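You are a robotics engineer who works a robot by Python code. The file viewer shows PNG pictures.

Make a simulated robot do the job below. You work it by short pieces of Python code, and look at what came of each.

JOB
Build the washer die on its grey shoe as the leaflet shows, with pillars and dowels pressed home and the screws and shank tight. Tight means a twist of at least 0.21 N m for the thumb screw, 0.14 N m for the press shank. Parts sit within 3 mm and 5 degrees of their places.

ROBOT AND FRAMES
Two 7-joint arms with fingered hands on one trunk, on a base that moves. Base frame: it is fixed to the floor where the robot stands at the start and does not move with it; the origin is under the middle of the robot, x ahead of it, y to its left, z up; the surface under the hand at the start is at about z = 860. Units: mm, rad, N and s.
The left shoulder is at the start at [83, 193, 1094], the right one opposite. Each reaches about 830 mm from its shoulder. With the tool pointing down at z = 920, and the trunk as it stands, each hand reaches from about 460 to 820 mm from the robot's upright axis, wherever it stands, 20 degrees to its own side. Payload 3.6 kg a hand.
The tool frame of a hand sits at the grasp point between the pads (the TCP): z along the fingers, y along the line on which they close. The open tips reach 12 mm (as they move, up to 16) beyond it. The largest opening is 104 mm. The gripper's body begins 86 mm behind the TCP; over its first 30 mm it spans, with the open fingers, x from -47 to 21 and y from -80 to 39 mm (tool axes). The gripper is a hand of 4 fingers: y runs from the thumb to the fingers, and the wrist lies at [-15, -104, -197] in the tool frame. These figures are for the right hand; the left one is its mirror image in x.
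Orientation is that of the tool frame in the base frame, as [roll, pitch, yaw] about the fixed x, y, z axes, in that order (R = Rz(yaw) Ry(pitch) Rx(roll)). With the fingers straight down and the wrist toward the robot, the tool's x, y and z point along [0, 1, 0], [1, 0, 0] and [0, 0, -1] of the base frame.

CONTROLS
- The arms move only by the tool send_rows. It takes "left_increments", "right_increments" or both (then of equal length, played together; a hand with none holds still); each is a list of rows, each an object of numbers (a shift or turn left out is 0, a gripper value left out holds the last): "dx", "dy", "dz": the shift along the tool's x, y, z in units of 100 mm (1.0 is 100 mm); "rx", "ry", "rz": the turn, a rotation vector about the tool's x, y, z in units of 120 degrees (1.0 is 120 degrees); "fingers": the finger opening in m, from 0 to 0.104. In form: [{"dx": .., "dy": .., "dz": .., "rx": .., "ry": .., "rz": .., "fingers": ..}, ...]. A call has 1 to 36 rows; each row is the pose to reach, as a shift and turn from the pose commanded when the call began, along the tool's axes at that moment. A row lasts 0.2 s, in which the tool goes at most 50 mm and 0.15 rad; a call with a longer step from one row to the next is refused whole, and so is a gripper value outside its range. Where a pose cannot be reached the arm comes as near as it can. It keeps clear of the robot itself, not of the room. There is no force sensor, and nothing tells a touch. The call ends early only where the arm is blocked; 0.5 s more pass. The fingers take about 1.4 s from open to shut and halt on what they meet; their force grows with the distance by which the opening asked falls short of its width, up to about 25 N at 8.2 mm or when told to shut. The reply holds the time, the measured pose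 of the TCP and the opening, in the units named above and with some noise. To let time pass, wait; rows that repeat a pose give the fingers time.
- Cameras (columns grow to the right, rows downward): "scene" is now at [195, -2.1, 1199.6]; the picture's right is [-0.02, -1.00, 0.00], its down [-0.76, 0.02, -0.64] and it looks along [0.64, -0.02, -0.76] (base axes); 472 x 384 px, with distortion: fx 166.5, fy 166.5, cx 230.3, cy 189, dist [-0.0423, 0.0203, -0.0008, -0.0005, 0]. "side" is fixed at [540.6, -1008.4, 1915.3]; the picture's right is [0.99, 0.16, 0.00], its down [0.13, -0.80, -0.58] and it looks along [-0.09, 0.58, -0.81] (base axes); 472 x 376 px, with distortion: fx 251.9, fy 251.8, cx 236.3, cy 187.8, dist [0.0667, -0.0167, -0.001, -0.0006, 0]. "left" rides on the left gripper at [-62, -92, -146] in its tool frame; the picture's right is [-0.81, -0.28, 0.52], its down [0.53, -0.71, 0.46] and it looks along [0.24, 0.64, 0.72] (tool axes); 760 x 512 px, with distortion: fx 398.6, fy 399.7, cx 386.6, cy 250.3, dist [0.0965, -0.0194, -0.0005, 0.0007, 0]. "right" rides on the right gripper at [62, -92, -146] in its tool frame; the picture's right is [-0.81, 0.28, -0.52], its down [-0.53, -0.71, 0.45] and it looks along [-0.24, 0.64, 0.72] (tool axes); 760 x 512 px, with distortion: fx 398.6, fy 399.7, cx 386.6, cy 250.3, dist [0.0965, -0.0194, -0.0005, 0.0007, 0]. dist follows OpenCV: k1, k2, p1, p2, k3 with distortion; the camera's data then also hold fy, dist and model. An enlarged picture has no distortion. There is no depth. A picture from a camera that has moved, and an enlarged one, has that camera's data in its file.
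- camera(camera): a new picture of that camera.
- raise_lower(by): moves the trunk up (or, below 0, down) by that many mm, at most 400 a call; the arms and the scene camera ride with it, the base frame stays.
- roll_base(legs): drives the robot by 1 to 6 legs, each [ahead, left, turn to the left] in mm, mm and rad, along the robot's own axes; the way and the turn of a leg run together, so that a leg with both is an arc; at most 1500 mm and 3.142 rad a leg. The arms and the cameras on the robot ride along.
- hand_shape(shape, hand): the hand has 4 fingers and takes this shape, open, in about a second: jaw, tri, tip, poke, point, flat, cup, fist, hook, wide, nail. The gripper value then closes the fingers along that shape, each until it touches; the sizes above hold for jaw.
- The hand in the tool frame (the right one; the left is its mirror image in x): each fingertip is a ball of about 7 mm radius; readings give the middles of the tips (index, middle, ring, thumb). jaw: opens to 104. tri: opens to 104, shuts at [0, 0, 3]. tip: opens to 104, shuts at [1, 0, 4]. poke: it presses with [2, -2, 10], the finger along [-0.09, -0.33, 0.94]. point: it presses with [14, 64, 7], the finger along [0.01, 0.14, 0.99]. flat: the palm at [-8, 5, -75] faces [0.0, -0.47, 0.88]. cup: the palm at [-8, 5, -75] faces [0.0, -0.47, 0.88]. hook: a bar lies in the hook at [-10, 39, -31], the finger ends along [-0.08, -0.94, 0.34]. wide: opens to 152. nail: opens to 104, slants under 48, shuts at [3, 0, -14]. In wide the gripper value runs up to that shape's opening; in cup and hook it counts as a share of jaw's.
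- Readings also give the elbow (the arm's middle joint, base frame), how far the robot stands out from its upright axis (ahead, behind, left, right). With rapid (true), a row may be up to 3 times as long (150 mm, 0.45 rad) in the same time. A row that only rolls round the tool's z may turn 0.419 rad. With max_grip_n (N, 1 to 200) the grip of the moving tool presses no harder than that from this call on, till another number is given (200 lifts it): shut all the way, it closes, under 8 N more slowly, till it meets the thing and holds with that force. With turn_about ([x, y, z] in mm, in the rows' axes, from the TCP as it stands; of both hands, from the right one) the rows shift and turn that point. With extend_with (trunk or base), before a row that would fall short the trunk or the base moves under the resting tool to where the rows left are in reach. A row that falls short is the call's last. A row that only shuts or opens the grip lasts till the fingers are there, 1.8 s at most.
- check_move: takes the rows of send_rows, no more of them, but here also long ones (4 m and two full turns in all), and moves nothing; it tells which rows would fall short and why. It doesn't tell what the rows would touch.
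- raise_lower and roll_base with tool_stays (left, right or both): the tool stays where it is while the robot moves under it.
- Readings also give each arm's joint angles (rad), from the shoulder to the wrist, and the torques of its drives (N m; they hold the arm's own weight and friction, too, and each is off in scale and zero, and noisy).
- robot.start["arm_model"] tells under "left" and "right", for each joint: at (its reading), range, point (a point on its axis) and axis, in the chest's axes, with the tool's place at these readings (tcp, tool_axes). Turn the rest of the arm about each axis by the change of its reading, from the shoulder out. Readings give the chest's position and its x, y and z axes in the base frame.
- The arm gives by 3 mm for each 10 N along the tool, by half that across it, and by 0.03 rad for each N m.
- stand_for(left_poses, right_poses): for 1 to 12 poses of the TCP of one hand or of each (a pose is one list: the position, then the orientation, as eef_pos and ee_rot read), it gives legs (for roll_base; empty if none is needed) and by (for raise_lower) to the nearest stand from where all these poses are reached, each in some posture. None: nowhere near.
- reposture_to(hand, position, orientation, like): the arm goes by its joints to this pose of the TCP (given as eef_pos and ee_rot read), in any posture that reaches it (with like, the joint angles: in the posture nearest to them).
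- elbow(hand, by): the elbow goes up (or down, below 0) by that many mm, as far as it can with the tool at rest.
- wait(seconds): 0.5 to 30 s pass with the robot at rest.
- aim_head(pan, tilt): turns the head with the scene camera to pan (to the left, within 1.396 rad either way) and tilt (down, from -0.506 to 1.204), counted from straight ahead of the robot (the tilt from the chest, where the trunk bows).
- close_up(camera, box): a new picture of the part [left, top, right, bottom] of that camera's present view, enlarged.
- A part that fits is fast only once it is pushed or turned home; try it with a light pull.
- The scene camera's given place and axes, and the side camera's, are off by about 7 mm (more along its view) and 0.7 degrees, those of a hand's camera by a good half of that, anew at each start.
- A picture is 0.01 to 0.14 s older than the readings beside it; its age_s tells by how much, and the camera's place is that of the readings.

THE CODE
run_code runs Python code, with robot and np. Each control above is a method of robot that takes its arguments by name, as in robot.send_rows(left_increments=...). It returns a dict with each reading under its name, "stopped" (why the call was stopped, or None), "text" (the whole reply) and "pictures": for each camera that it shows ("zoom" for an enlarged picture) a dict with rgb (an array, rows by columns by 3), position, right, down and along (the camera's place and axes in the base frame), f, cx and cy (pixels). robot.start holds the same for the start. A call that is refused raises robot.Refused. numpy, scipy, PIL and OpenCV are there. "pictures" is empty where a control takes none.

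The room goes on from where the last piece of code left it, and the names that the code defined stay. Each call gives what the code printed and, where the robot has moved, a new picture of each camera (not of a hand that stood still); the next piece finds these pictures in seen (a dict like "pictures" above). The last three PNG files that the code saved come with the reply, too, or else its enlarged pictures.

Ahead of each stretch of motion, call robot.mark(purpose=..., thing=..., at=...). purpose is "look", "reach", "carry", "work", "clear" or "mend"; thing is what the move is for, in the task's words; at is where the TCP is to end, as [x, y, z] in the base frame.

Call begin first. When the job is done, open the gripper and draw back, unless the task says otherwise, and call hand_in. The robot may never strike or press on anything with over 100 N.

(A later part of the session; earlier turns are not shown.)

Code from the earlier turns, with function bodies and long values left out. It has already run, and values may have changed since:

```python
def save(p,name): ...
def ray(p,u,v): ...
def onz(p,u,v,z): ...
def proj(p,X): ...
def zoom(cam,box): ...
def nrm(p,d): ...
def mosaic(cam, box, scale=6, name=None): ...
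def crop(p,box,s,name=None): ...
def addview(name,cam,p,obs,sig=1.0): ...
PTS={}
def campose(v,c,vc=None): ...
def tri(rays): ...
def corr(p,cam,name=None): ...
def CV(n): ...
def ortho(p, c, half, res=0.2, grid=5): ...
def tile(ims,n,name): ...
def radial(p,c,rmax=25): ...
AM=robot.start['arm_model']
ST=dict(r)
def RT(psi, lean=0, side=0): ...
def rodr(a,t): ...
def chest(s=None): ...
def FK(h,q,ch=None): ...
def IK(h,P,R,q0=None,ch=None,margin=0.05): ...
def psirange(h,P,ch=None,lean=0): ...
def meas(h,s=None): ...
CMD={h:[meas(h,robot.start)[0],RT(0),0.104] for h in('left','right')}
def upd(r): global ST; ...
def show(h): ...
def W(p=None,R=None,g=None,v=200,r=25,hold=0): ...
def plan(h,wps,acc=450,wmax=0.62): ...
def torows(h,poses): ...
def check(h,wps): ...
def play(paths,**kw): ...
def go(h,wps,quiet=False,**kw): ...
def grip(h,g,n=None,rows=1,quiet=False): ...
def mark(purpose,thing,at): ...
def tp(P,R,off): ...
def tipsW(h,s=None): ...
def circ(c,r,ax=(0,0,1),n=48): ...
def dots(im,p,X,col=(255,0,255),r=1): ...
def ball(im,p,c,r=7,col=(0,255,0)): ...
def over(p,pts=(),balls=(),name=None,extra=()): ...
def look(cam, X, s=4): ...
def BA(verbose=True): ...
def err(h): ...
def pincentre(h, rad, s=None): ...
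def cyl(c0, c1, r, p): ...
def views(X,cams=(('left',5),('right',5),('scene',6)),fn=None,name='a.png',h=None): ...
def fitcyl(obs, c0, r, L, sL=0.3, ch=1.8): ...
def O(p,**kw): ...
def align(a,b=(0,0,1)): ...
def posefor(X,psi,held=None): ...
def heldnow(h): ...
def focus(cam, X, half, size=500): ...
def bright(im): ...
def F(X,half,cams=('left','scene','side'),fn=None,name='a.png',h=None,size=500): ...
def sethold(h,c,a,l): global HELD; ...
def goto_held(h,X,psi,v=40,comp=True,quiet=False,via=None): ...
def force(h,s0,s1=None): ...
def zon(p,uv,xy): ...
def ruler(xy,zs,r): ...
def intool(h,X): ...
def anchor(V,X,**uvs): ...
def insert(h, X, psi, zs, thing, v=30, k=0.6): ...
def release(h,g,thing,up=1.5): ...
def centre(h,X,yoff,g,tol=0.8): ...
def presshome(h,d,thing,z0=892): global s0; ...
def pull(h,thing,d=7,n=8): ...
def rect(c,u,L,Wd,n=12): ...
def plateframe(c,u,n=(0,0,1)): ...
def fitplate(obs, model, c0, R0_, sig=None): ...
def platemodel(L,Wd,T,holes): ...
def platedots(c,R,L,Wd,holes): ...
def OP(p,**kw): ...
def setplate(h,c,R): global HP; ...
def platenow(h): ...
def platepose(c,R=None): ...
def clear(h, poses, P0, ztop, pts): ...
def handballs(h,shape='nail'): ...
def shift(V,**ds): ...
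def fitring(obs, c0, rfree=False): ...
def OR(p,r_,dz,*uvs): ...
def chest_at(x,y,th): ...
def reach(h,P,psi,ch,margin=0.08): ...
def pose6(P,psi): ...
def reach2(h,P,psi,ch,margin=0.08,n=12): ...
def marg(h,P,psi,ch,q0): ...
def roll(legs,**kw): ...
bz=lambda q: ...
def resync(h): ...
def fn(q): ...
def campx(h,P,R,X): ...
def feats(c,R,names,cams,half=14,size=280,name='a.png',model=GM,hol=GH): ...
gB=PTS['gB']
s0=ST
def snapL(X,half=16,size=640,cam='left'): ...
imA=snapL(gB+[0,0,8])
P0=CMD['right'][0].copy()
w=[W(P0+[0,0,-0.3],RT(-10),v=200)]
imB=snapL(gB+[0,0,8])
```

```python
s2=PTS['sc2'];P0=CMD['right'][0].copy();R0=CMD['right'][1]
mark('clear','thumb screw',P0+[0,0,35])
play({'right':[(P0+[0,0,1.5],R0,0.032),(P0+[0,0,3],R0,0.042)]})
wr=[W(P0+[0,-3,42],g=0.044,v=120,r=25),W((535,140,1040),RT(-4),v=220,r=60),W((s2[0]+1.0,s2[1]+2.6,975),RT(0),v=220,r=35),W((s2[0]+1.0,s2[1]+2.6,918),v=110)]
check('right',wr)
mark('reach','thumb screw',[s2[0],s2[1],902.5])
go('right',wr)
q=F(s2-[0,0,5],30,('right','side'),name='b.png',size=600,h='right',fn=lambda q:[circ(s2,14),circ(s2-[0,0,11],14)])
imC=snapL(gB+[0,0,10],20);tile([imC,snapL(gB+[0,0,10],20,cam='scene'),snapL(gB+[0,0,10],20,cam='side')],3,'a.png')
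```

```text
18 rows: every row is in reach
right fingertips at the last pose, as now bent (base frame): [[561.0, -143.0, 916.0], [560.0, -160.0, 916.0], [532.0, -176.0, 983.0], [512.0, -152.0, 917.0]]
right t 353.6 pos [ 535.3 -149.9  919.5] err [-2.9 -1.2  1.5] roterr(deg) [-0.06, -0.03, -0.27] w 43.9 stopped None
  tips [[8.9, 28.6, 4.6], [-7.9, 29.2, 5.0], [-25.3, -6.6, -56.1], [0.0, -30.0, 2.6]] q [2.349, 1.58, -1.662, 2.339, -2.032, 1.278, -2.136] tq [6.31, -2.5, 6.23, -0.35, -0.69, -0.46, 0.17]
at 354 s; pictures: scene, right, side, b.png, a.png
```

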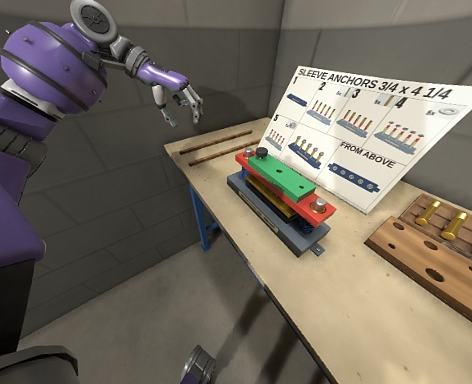

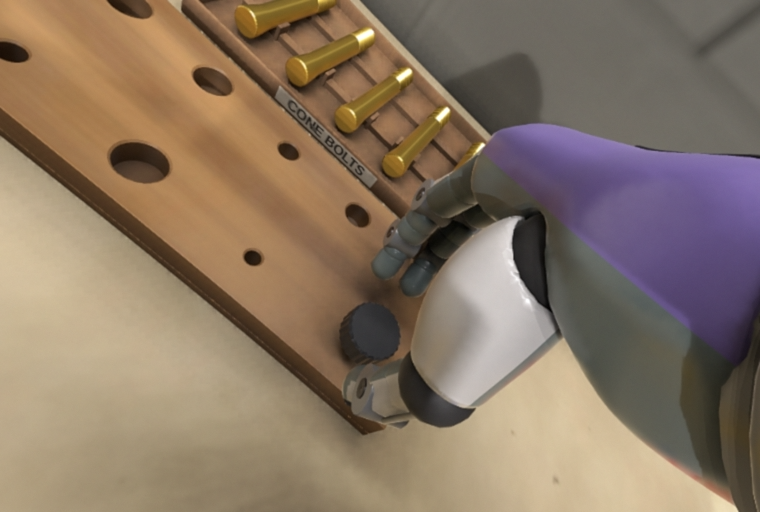

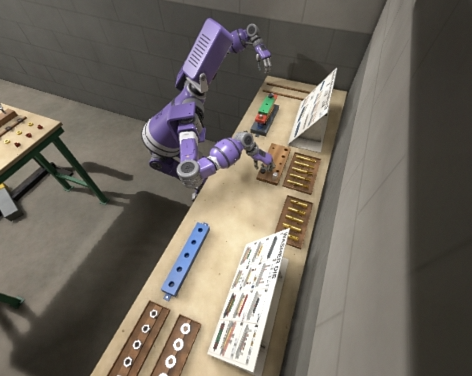

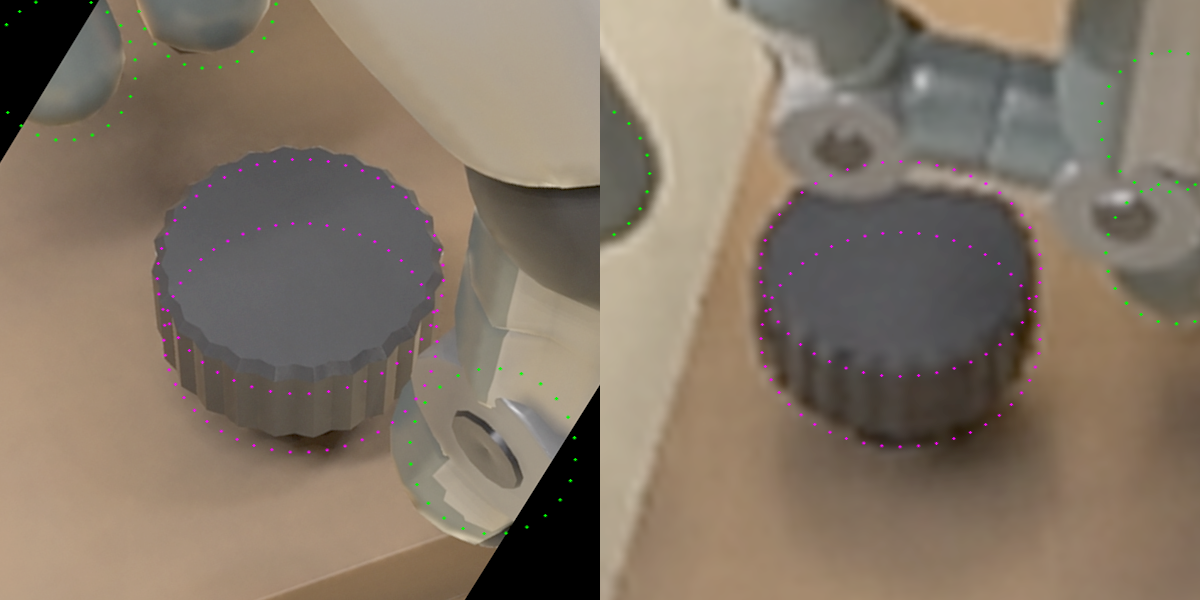

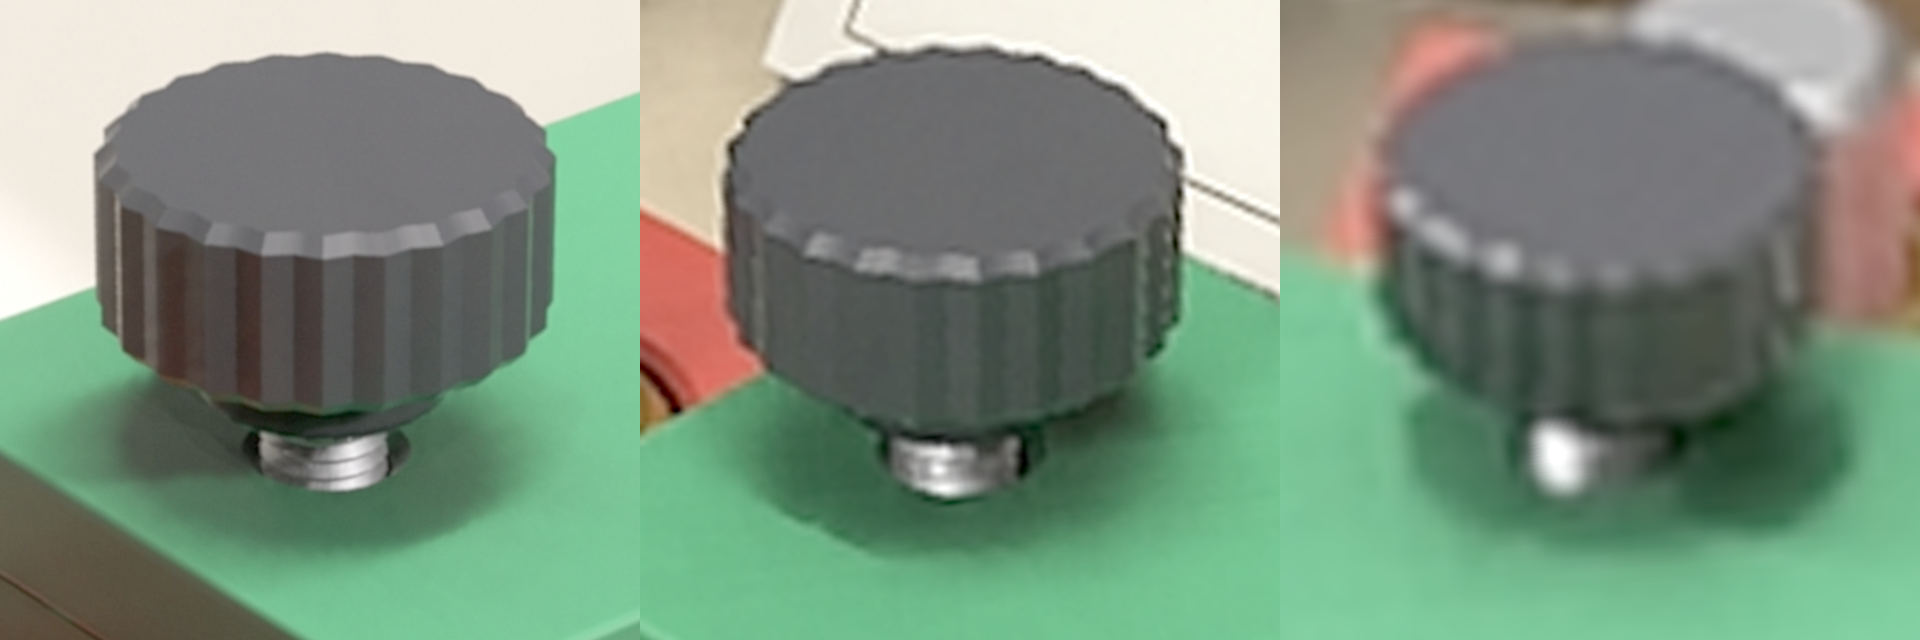

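```python
go('right',[W((538.9,-149.2,901.8),g=0.038,v=55)])
if abs(meas('right')[0][2]-902.7)<1.8: grip('right',0.010,8)
print(pincentre('right',14))
q=F(s2-[0,0,5],30,('right','side'),name='b.png',size=500,h='right',fn=lambda q:[circ(s2,14),circ(s2-[0,0,11],14)])
```

```text
right t 354.5 pos [ 537.  -150.6  902.6] err [-1.9 -1.4  0.8] roterr(deg) [-0.06, 0.09, -0.27] w 36.8 stopped None
  tips [[8.8, 24.4, 3.9], [-8.4, 25.8, 4.9], [-25.3, -6.6, -56.1], [-0.4, -24.1, 3.1]] q [2.309, 1.581, -1.686, 2.339, -2.082, 1.236, -2.117] tq [6.77, -1.47, 6.68, -0.05, -0.6, -0.45, 0.18]
right t 355.6 pos [ 537.  -150.4  902.6] err [-1.9 -1.2  0.8] roterr(deg) [-0.06, 0.09, -0.27] w 23.6 stopped None
  tips [[9.2, 18.3, 4.1], [-9.1, 18.7, 2.7], [-25.6, -6.7, -60.0], [0.0, -18.4, 3.1]] q [2.309, 1.581, -1.686, 2.339, -2.082, 1.236, -2.117] tq [6.8, -1.28, 6.91, -0.44, -0.65, -0.51, 0.14]
[-0.3  1.2 19.6]
at 356 s; pictures: scene, right, side, b.png
```

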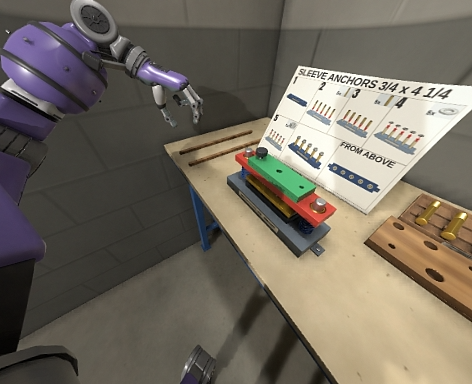

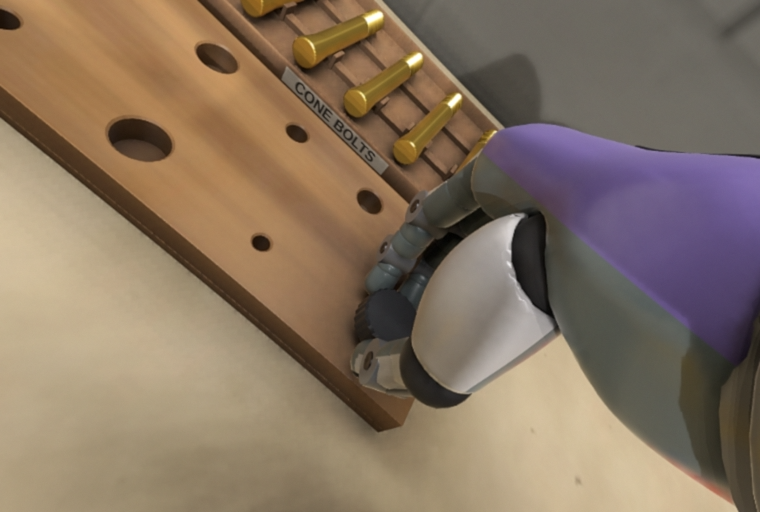

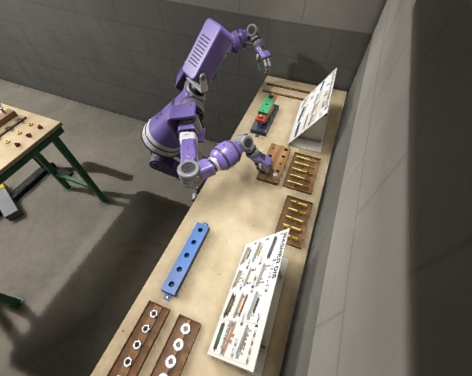

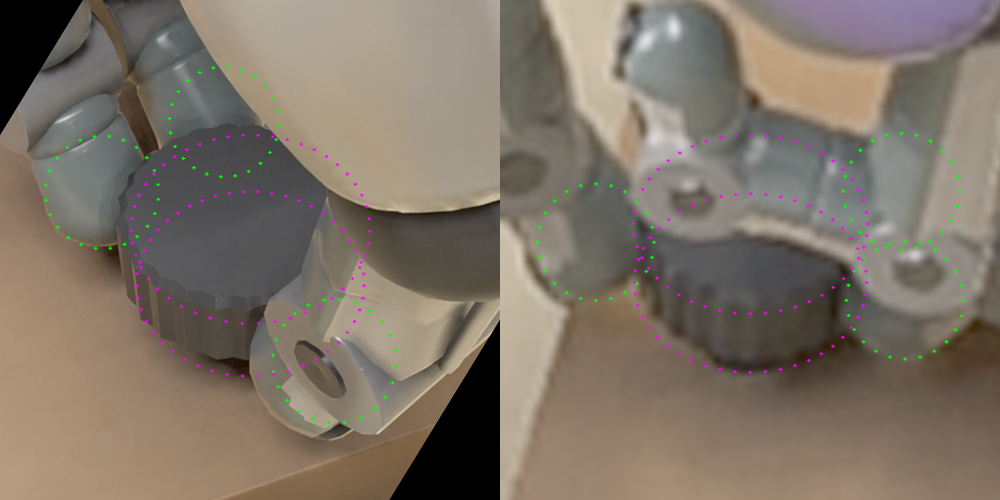

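```python
HELD=dict(b=np.array([0.3,0.7,35.6]),a=np.array([0,0,1.]),L=37.5)
gE=PTS['gE'];P0=CMD['right'][0].copy()
Pp,Rp=posefor([gE[0],gE[1],984.5],55);Pp=Pp+[0.8,2,0]
wps=[W(P0+[0,0,24],v=60,r=5),W(P0+[0,5,80],v=160,r=30),W((535,80,1050),RT(25),v=220,r=60),W(Pp+[0,0,28],Rp,v=200,r=18),W(Pp,v=60)]
check('right',wps)
mark('carry','thumb screw',[gE[0],gE[1],998])
go('right',wps)
top,a,b=heldnow('right');print(top,a,b)
out=F(np.array([gE[0],gE[1],986.]),12,('left','scene','side','right'),name='a.png',size=500)
for c,q in out.items(): print(c, round(np.degrees(np.arctan2(q['right'][1],q['right'][0]))),round(np.degrees(np.arcsin(-q['along'][2]))))
```

```text
17 rows: every row is in reach
right fingertips at the last pose, as now bent (base frame): [[497.0, 257.0, 1016.0], [512.0, 247.0, 1017.0], [511.0, 217.0, 1080.0], [484.0, 222.0, 1017.0]]
right t 359.5 pos [ 495.4  236.6 1019. ] err [ 0.  -2.9 -1.1] roterr(deg) [-0.27, -0.02, 0.07] w 23.6 stopped None
  tips [[9.2, 18.3, 4.1], [-8.2, 18.6, 2.7], [-25.6, -4.5, -65.9], [0.1, -17.5, 2.1]] q [2.478, 0.475, -1.511, 1.948, -1.662, 1.18, -2.36] tq [15.58, 0.68, 7.61, -1.95, -0.41, -0.52, 0.2]
[ 495.6  237.4 1020.9] [ 0. -0. -1.] [495.6 237.2 983.4]
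left -155 22
scene -76 38
side 2 37
right -67 58
at 359 s; pictures: scene, right, side, a.png
```

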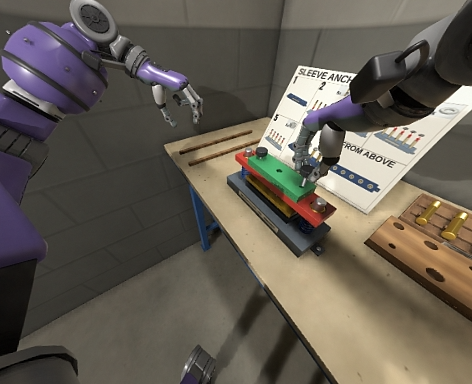

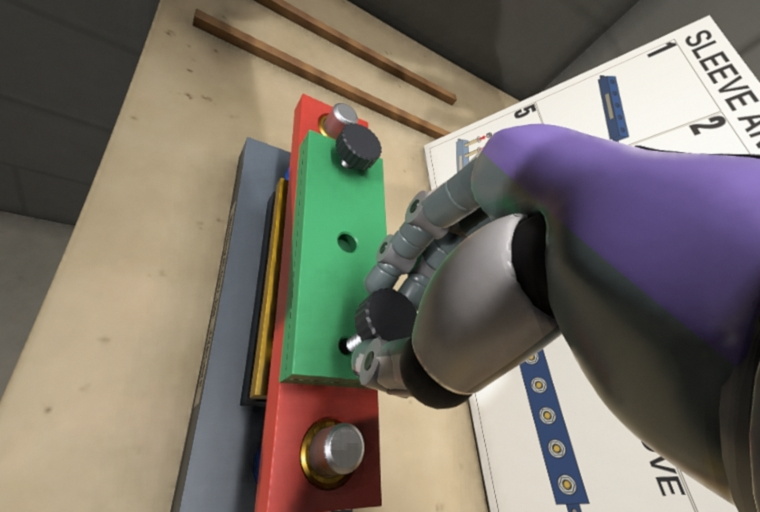

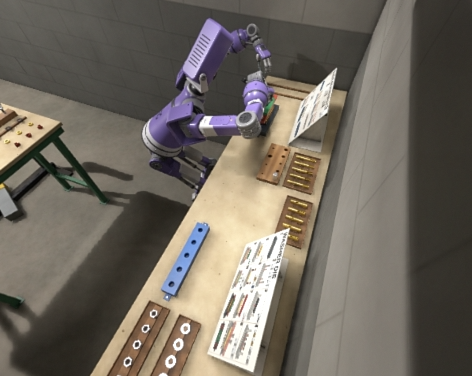

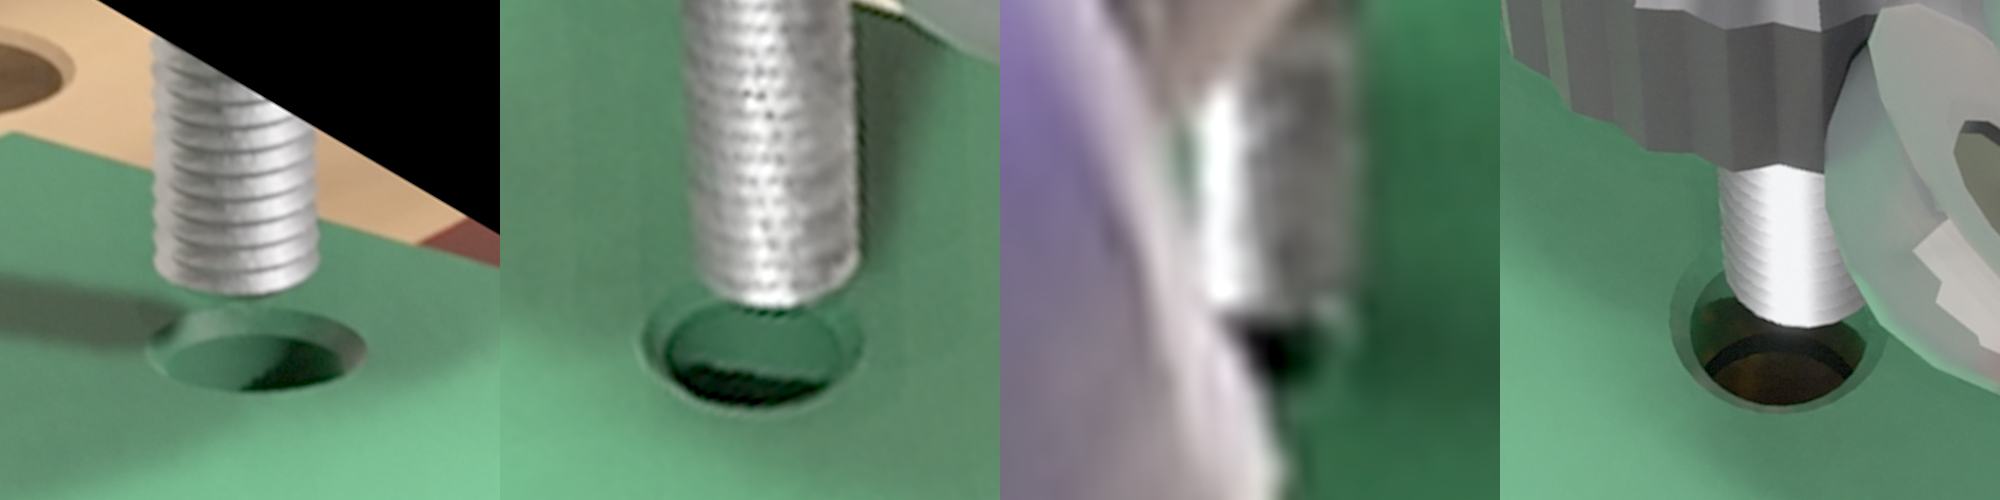

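```python
P0=CMD['right'][0].copy()
go('right',[W(P0+[-1.3,0.8,-3.0],v=12)])
out=F(np.array([gE[0],gE[1],983.]),12,('left','scene','side','right'),name='a.png',size=500)
```

```text
right t 360.3 pos [ 492.5  238.2 1017.4] err [-1.6 -2.1  0.3] roterr(deg) [-0.27, -0.02, 0.07] w 23.6 stopped None
  tips [[9.2, 18.3, 4.1], [-8.2, 18.6, 2.7], [-25.6, -4.5, -65.9], [0.1, -17.5, 2.1]] q [2.477, 0.473, -1.513, 1.955, -1.667, 1.178, -2.351] tq [15.0, 0.65, 7.07, -2.13, -0.58, -0.61, 0.12]
at 360 s; pictures: scene, side, a.png
```

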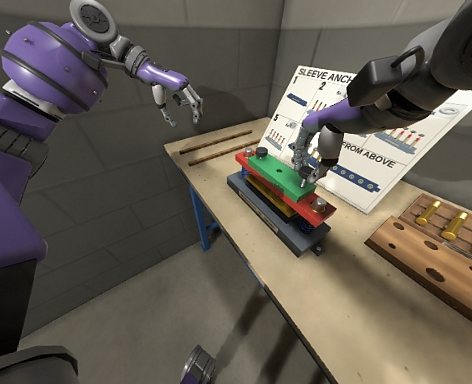

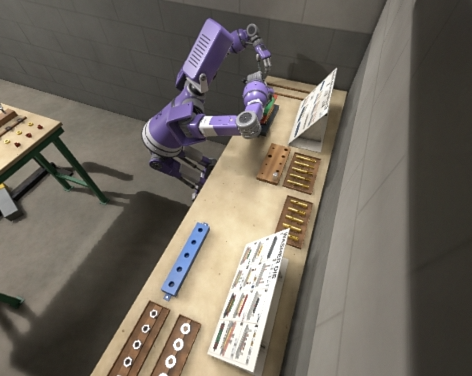

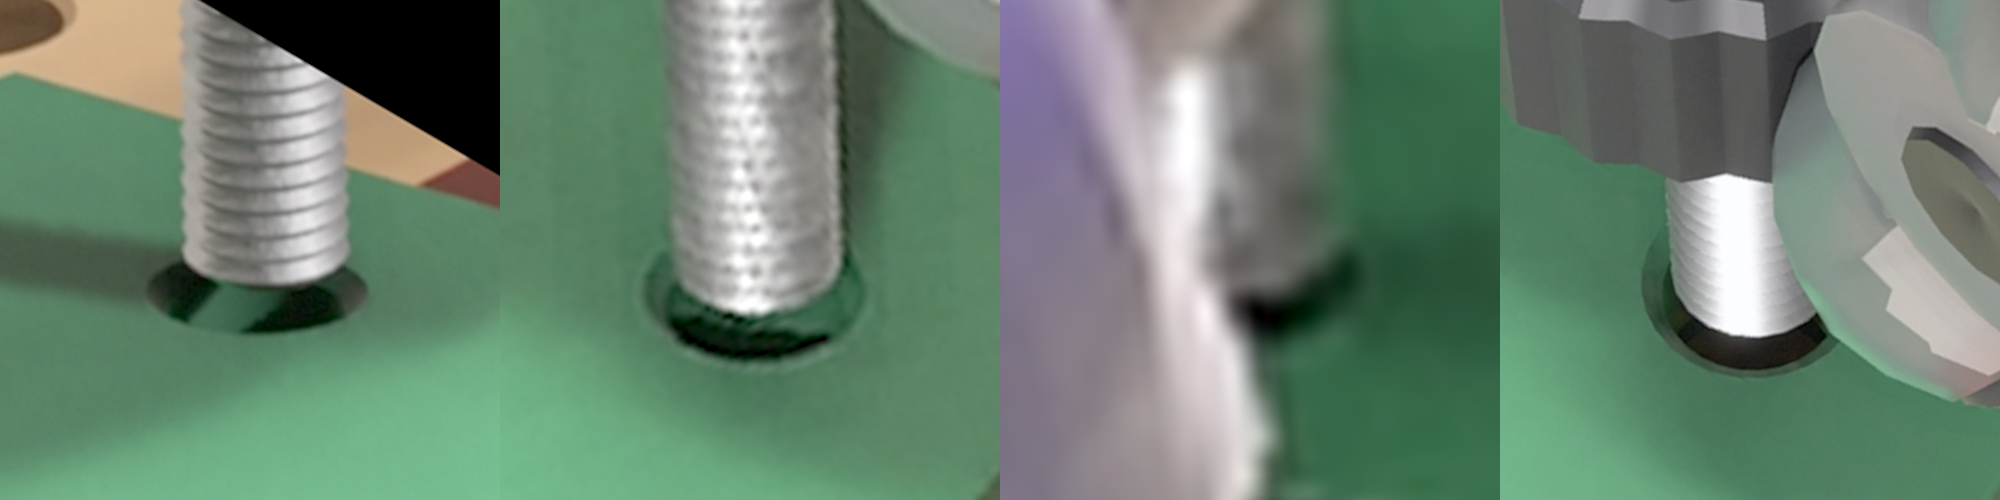

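```python
P0=CMD['right'][0].copy();s0=ST
go('right',[W(P0+[0.1,0.2,-7],v=12)])
f=force('right',s0);print(f)
if f[2]>-3 and err('right')[2]<1.6:
    P1=CMD['right'][0].copy()
    go('right',[W([P1[0]+0.1,P1[1]+0.2,995.6],v=20)]);print(force('right',s0))
out=F(np.array([gE[0],gE[1],988.]),22,('left','scene','side','right'),name='a.png',size=500)
```

```text
right t 361.3 pos [ 492.1  238.9 1010.8] err [-2.1 -1.6  0.7] roterr(deg) [-0.49, 0.06, 0.13] w 23.6 stopped None
  tips [[9.2, 18.3, 4.1], [-8.2, 18.6, 2.7], [-25.6, -4.5, -65.9], [0.1, -17.5, 2.1]] q [2.464, 0.476, -1.524, 1.965, -1.688, 1.169, -2.342] tq [15.19, 1.02, 7.12, -2.0, -0.57, -0.61, 0.15]
[-0.3 -1.1  0.6]
right t 362.4 pos [492.  238.2 997.3] err [-2.3 -2.5  1.7] roterr(deg) [-0.24, -0.18, 0.02] w 23.7 stopped None
  tips [[7.7, 16.2, 2.6], [-9.0, 16.6, 2.8], [-25.6, -4.5, -65.9], [-0.4, -17.0, 2.5]] q [2.442, 0.478, -1.538, 1.979, -1.723, 1.154, -2.327] tq [14.41, 0.33, 6.19, -1.74, -0.27, -0.52, 0.1]
[-0.6 -0.2 -1.8]
at 362 s; pictures: scene, right, side, a.png
```

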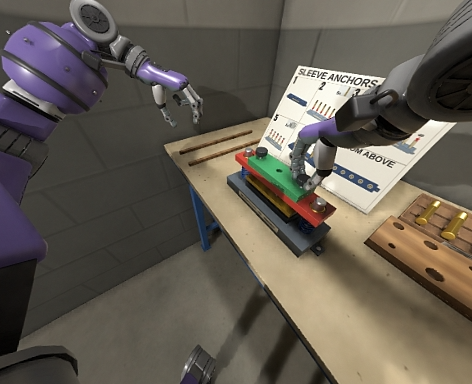

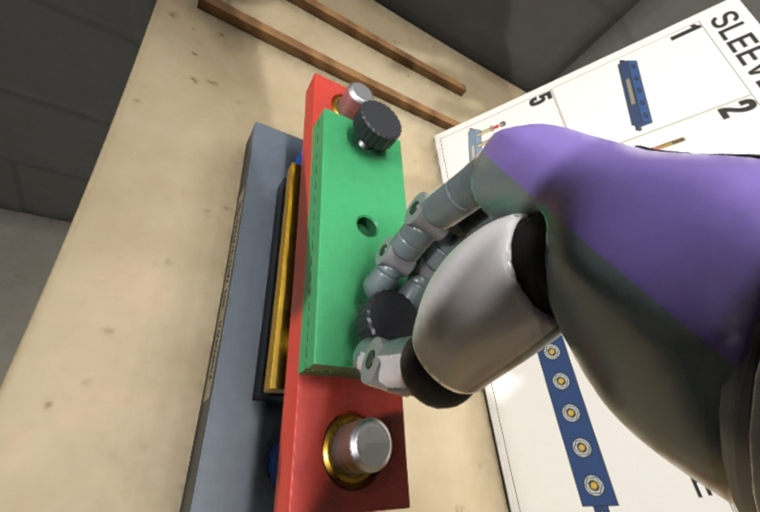

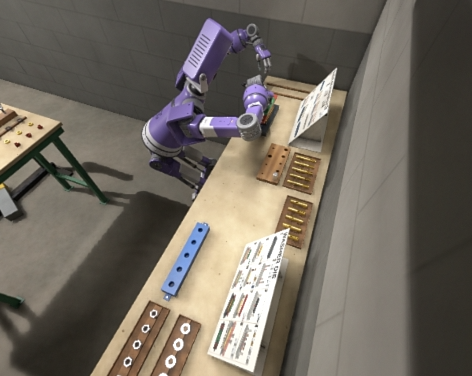

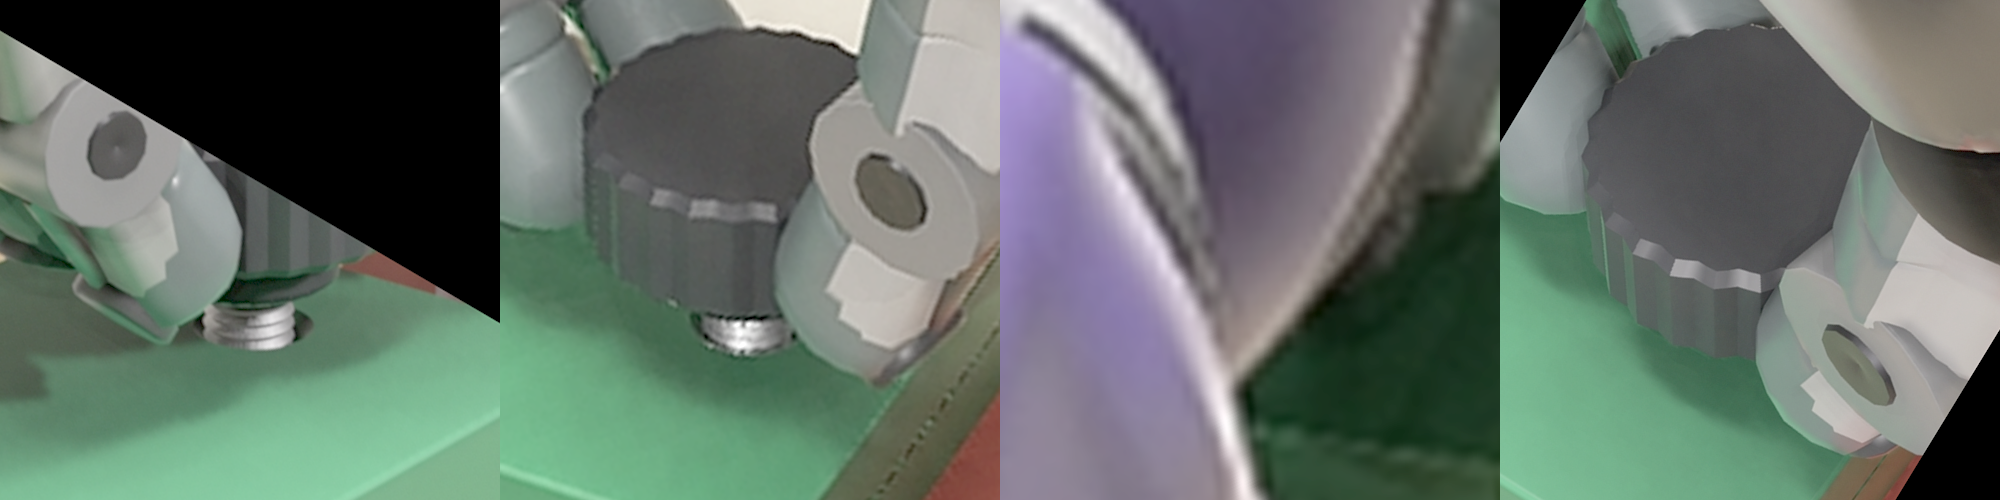

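```python
imA=snapL(gE+[0,0,8],cam='scene');imA2=snapL(gE+[0,0,8])
P0=CMD['right'][0].copy()
w=[W(P0+[1.0,0,-0.5],RT(-45),v=200)]
check('right',w)
mark('work','thumb screw',P0)
go('right',w,max_grip_n=12)
print(force('right',s0))
imB=snapL(gE+[0,0,8],cam='scene');tile([imA,imB,imA2,snapL(gE+[0,0,8])],2,'a.png')
```

```text
16 rows: every row is in reach
right fingertips at the last pose, as now bent (base frame): [[511.0, 232.0, 992.0], [500.0, 220.0, 992.0], [474.0, 223.0, 1061.0], [482.0, 250.0, 993.0]]
right t 366.0 pos [495.6 239.4 997.3] err [ 0.3 -1.3  2.2] roterr(deg) [0.1, -0.31, 0.09] w 20.7 stopped None
  tips [[8.8, 15.1, 3.1], [-8.9, 16.0, 4.6], [-25.6, -4.5, -65.9], [0.5, -16.6, 2.2]] q [2.62, -0.044, -1.719, 1.564, -1.499, 1.936, -0.688] tq [12.79, 2.92, 4.88, -1.09, 0.37, 0.51, 0.07]
[-0.4 -8.3 -4.3]
at 366 s; pictures: scene, right, side, a.png
```

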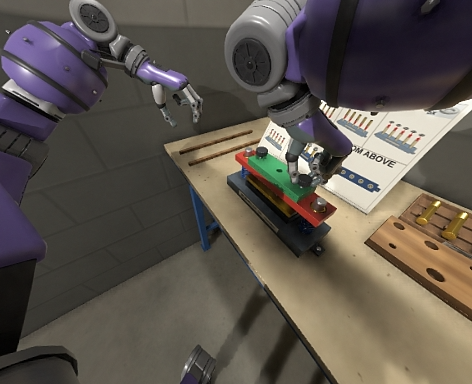

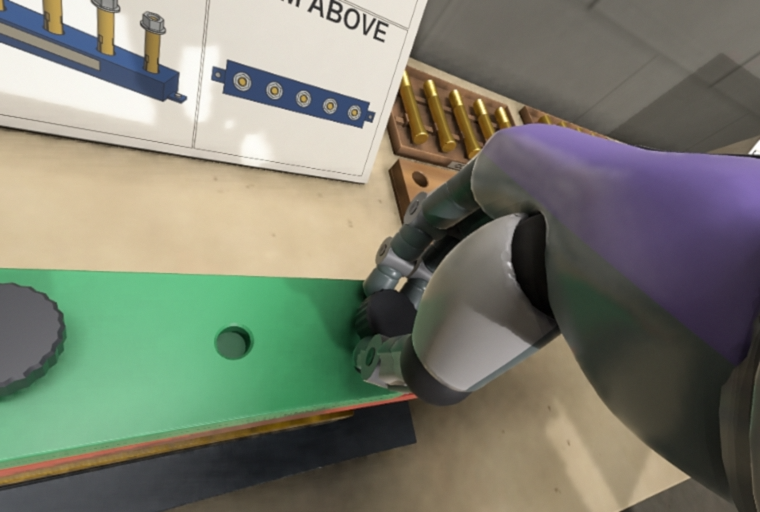

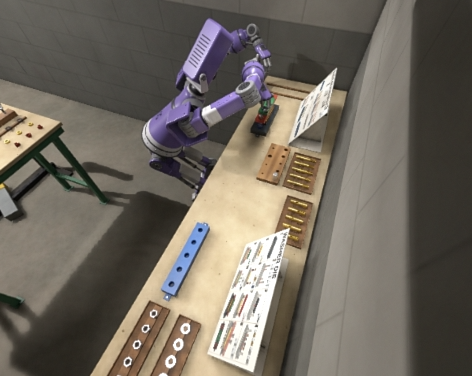

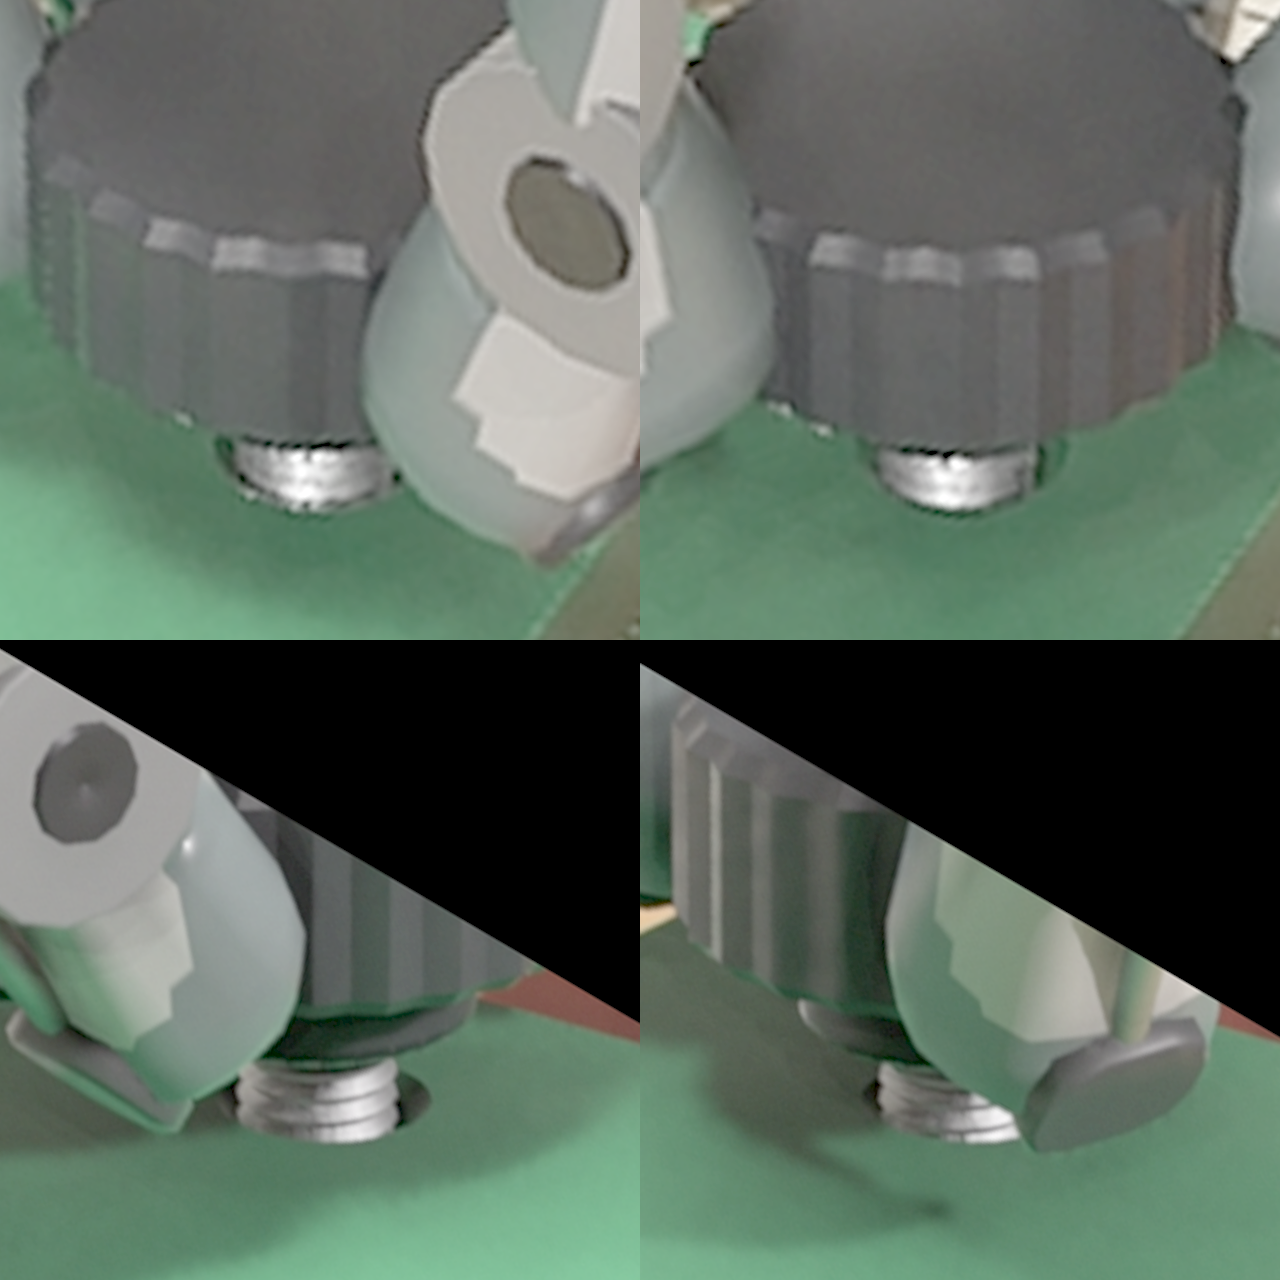

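```python
sk=PTS['shank'];P0=CMD['right'][0].copy();R0=CMD['right'][1]
mark('clear','thumb screw',P0+[0,0,35])
play({'right':[(P0+[0,0,1.8],R0,0.032),(P0+[0,0,3.2],R0,0.042)]})
wr=[W(P0+[0,-3,42],g=0.042,v=120,r=25),W((560,30,1035),RT(-25),v=220,r=60),W((sk[0]+1.8,sk[1]+1.6,985),RT(-10),v=220,r=35),W((sk[0]+1.8,sk[1]+1.6,937),v=110)]
check('right',wr)
mark('reach','press shank',[sk[0],sk[1],914])
go('right',wr)
q=F(sk-[0,0,15],35,('right','side'),name='b.png',size=600,h='right',fn=lambda q:[circ(sk,11.5),circ(sk-[0,0,39.4],12.5)])
```

```text
15 rows: every row is in reach
right fingertips at the last pose, as now bent (base frame): [[629.0, -176.0, 935.0], [625.0, -194.0, 935.0], [594.0, -204.0, 1002.0], [579.0, -176.0, 936.0]]
right t 370.4 pos [ 604.4 -179.6  939.3] err [-0.1 -1.8  2.3] roterr(deg) [-0.43, 0.23, 0.04] w 42.8 stopped None
  tips [[8.3, 28.0, 3.9], [-9.4, 27.6, 3.8], [-24.8, -6.4, -55.6], [0.0, -29.0, 2.3]] q [2.487, 1.428, -1.766, 2.07, -2.018, 1.325, -2.105] tq [9.64, -3.74, 7.35, -0.29, -0.64, -0.49, 0.16]
at 370 s; pictures: scene, right, side, b.png
```

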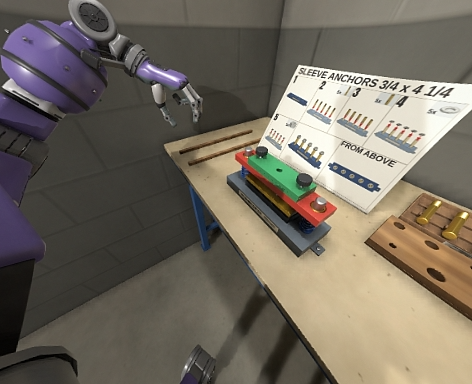

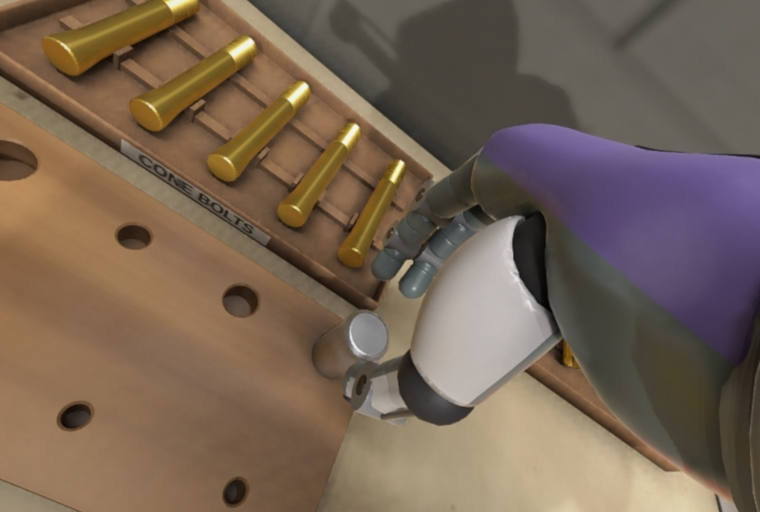

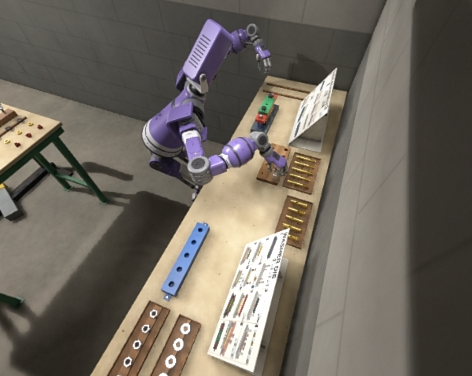

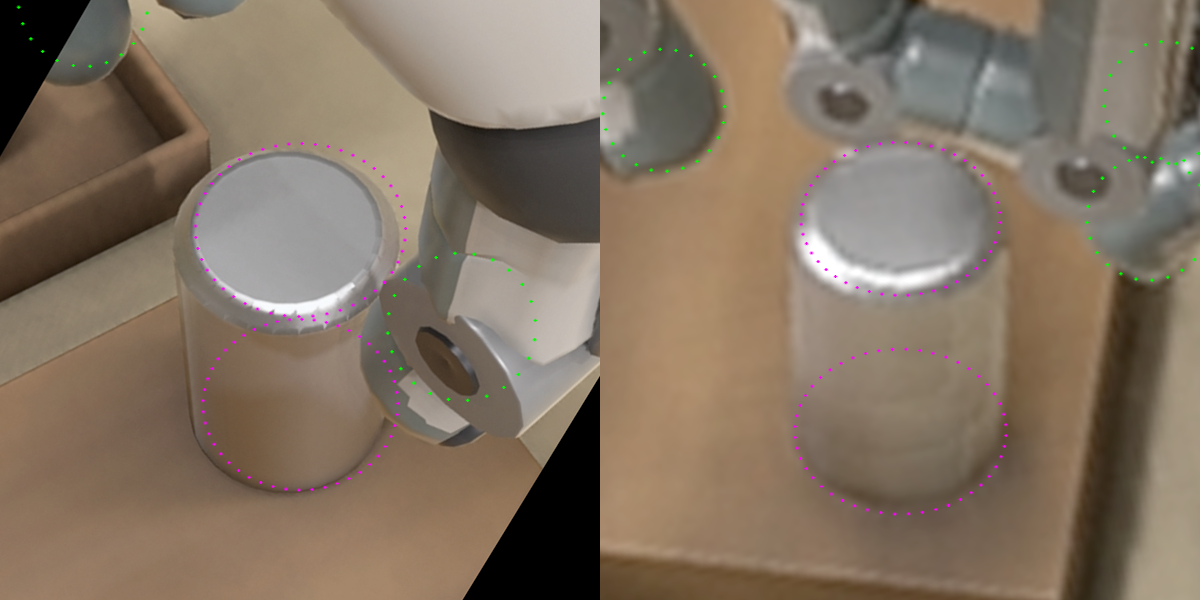

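```python
def chk(h,poses):
    t=robot.check_move(**{h+'_increments':torows(h,poses)})['text'];return t
for nm,Xs in(('B',gB),('E',gE)):
    for hi,lo in((120,-170),(100,-150),(90,-180)):
        Pq=np.array([Xs[0],Xs[1],998.])
        ps=[(Pq+[0,0,30],RT(10),0.044)]+[(Pq,RT(a),0.044) for a in np.linspace(10,hi,5)]+[(Pq,RT(a),0.044) for a in np.linspace(hi,lo,15)[1:]]+[(Pq,RT(a),0.044) for a in np.linspace(lo,hi,15)[1:]]
        print(nm,hi,lo,chk('left',ps)[:330].replace('\n',' | '))
# joint paths by my own model
q=np.array(ST['left_joint angles']);Pq=np.array([gB[0],gB[1],998.])
for a in list(range(-40,130,20))+list(range(120,-190,-20)):
    q,ok=IK('left',Pq,RT(a),q,None,0.1);pts=FK('left',q)[3]
    print(a,ok,np.round(q,2).tolist(),'elbow',np.round(pts[3]).tolist())
print(AM['left']['range'])
```

```text
B 120 -170 every row is in reach | left fingertips at the last pose, as now bent (base frame): [[514.0, 389.0, 994.0], [500.0, 381.0, 994.0], [504.0, 340.0, 1053.0], [538.0, 332.0, 995.0]]
B 100 -150 every row is in reach | left fingertips at the last pose, as now bent (base frame): [[525.0, 390.0, 994.0], [509.0, 387.0, 994.0], [499.0, 348.0, 1053.0], [528.0, 329.0, 995.0]]
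B 90 -180 every row is in reach | left fingertips at the last pose, as now bent (base frame): [[530.0, 389.0, 994.0], [514.0, 389.0, 994.0], [497.0, 352.0, 1053.0], [522.0, 328.0, 995.0]]
E 120 -170 every row is in reach | left fingertips at the last pose, as now bent (base frame): [[488.0, 268.0, 994.0], [474.0, 260.0, 994.0], [478.0, 219.0, 1053.0], [511.0, 211.0, 995.0]]
E 100 -150 every row is in reach | left fingertips at the last pose, as now bent (base frame): [[499.0, 269.0, 994.0], [483.0, 266.0, 994.0], [473.0, 227.0, 1053.0], [501.0, 207.0, 995.0]]
E 90 -180 every row is in reach | left fingertips at the last pose, as now bent (base frame): [[504.0, 268.0, 994.0], [488.0, 268.0, 994.0], [471.0, 231.0, 1053.0], [496.0, 207.0, 995.0]]
-40 True [1.78, 0.89, -0.7, 1.88, 1.51, -1.54, -0.01] elbow [250.0, 566.0, 1030.0]
-20 True [1.81, 0.91, -0.74, 2.01, 1.32, -1.57, 0.41] elbow [247.0, 569.0, 1036.0]
0 True [1.86, 0.87, -0.81, 2.09, 1.14, -1.71, 0.8] elbow [259.0, 562.0, 1042.0]
20 True [1.93, 0.8, -0.91, 2.11, 1.01, -1.91, 1.17] elbow [281.0, 548.0, 1051.0]
40 True [2.29, 0.79, -1.36, 2.06, 1.14, -1.9, 1.64] elbow [286.0, 544.0, 1124.0]
60 True [2.55, 0.69, -1.69, 1.96, 1.33, -1.9, 2.03] elbow [296.0, 517.0, 1183.0]
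80 True [2.69, 0.55, -1.9, 1.82, 1.55, -1.9, 2.33] elbow [307.0, 483.0, 1221.0]
100 True [2.76, 0.43, -2.06, 1.65, 1.77, -1.91, 2.57] elbow [317.0, 450.0, 1242.0]
120 True [2.8, 0.32, -2.21, 1.47, 2.01, -1.91, 2.76] elbow [326.0, 421.0, 1254.0]
120 True [2.8, 0.32, -2.21, 1.47, 2.01, -1.91, 2.76] elbow [326.0, 421.0, 1254.0]
100 True [2.84, 0.38, -2.18, 1.65, 1.85, -1.81, 2.55] elbow [311.0, 437.0, 1262.0]
80 True [2.87, 0.48, -2.14, 1.82, 1.68, -1.72, 2.32] elbow [293.0, 462.0, 1263.0]
60 True [2.86, 0.61, -2.07, 1.96, 1.51, -1.63, 2.07] elbow [274.0, 495.0, 1251.0]
40 True [2.87, 0.74, -2.05, 2.06, 1.4, -1.48, 1.77] elbow [250.0, 525.0, 1238.0]
20 True [2.86, 0.87, -2.03, 2.11, 1.36, -1.29, 1.41] elbow [225.0, 552.0, 1219.0]
0 True [2.84, 0.98, -2.01, 2.09, 1.43, -1.11, 0.98] elbow [204.0, 571.0, 1200.0]
-20 True [2.79, 1.04, -1.98, 2.01, 1.64, -0.98, 0.46] elbow [195.0, 581.0, 1184.0]
-40 True [2.7, 1.04, -1.91, 1.88, 1.92, -0.98, -0.09] elbow [201.0, 582.0, 1172.0]
-60 True [2.6, 1.0, -1.83, 1.72, 2.17, -1.1, -0.59] elbow [220.0, 577.0, 1163.0]
-80 True [2.52, 0.91, -1.76, 1.54, 2.32, -1.3, -0.99] elbow [248.0, 563.0, 1158.0]
-100 True [2.47, 0.79, -1.72, 1.37, 2.4, -1.54, -1.33] elbow [280.0, 542.0, 1155.0]
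-120 True [2.43, 0.67, -1.7, 1.21, 2.41, -1.77, -1.63] elbow [309.0, 515.0, 1155.0]
-140 True [2.52, 0.53, -1.91, 1.09, 2.49, -1.91, -2.01] elbow [330.0, 482.0, 1179.0]
-160 False [2.73, 0.29, -2.47, 1.04, 2.76, -1.91, -2.56] elbow [339.0, 421.0, 1234.0]
-180 False [2.77, 0.25, -2.47, 1.13, 2.62, -1.91, -2.84] elbow [338.0, 408.0, 1245.0]
[[-1.15192, 2.96706], [-0.40143, 2.56563], [-2.56563, 2.56563], [0.03491, 2.51327], [-2.86234, 2.86234], [-2.00713, 2.00713], [-3.00197, 3.00197]]
at 370 s; pictures: scene, side
```

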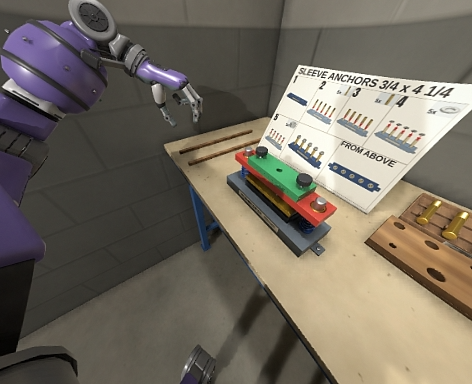

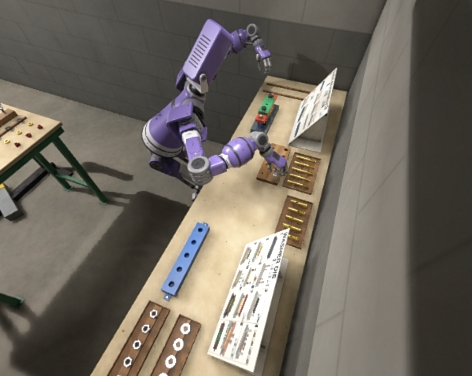

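```python
wl=[W((490,450,1040),RT(30),g=0.044,v=200,r=50),W((gB[0],gB[1],1032),RT(105),v=200,r=15),W((gB[0],gB[1],999),RT(110),v=80)]
check('left',wl)
mark('reach','thumb screw',[gB[0],gB[1],999])
play({'left':plan('left',wl,wmax=0.68)});show('left')
q=F(gB+[0,0,15],35,('left','scene','side'),name='a.png',size=600,h='left',fn=lambda q:[circ(gB+[0,0,20.5],14)])
```

```text
25 rows: every row is in reach
left fingertips at the last pose, as now bent (base frame): [[520.0, 390.0, 995.0], [505.0, 384.0, 995.0], [501.0, 344.0, 1054.0], [533.0, 330.0, 995.0]]
left t 375.5 pos [ 521.1  358.2 1000. ] err [-0.3 -1.1  1. ] roterr(deg) [0.05, -0.04, 0.2] w 45.0 stopped None
  tips [[-8.4, 29.2, 4.2], [8.1, 28.7, 4.5], [25.3, -6.5, -55.4], [-0.1, -30.4, 3.2]] q [2.74, 0.386, -2.079, 1.553, 1.855, -1.944, 2.686] tq [14.56, 0.14, 5.17, -2.5, -0.5, -0.49, -0.13]
at 375 s; pictures: scene, left, side, a.png
```

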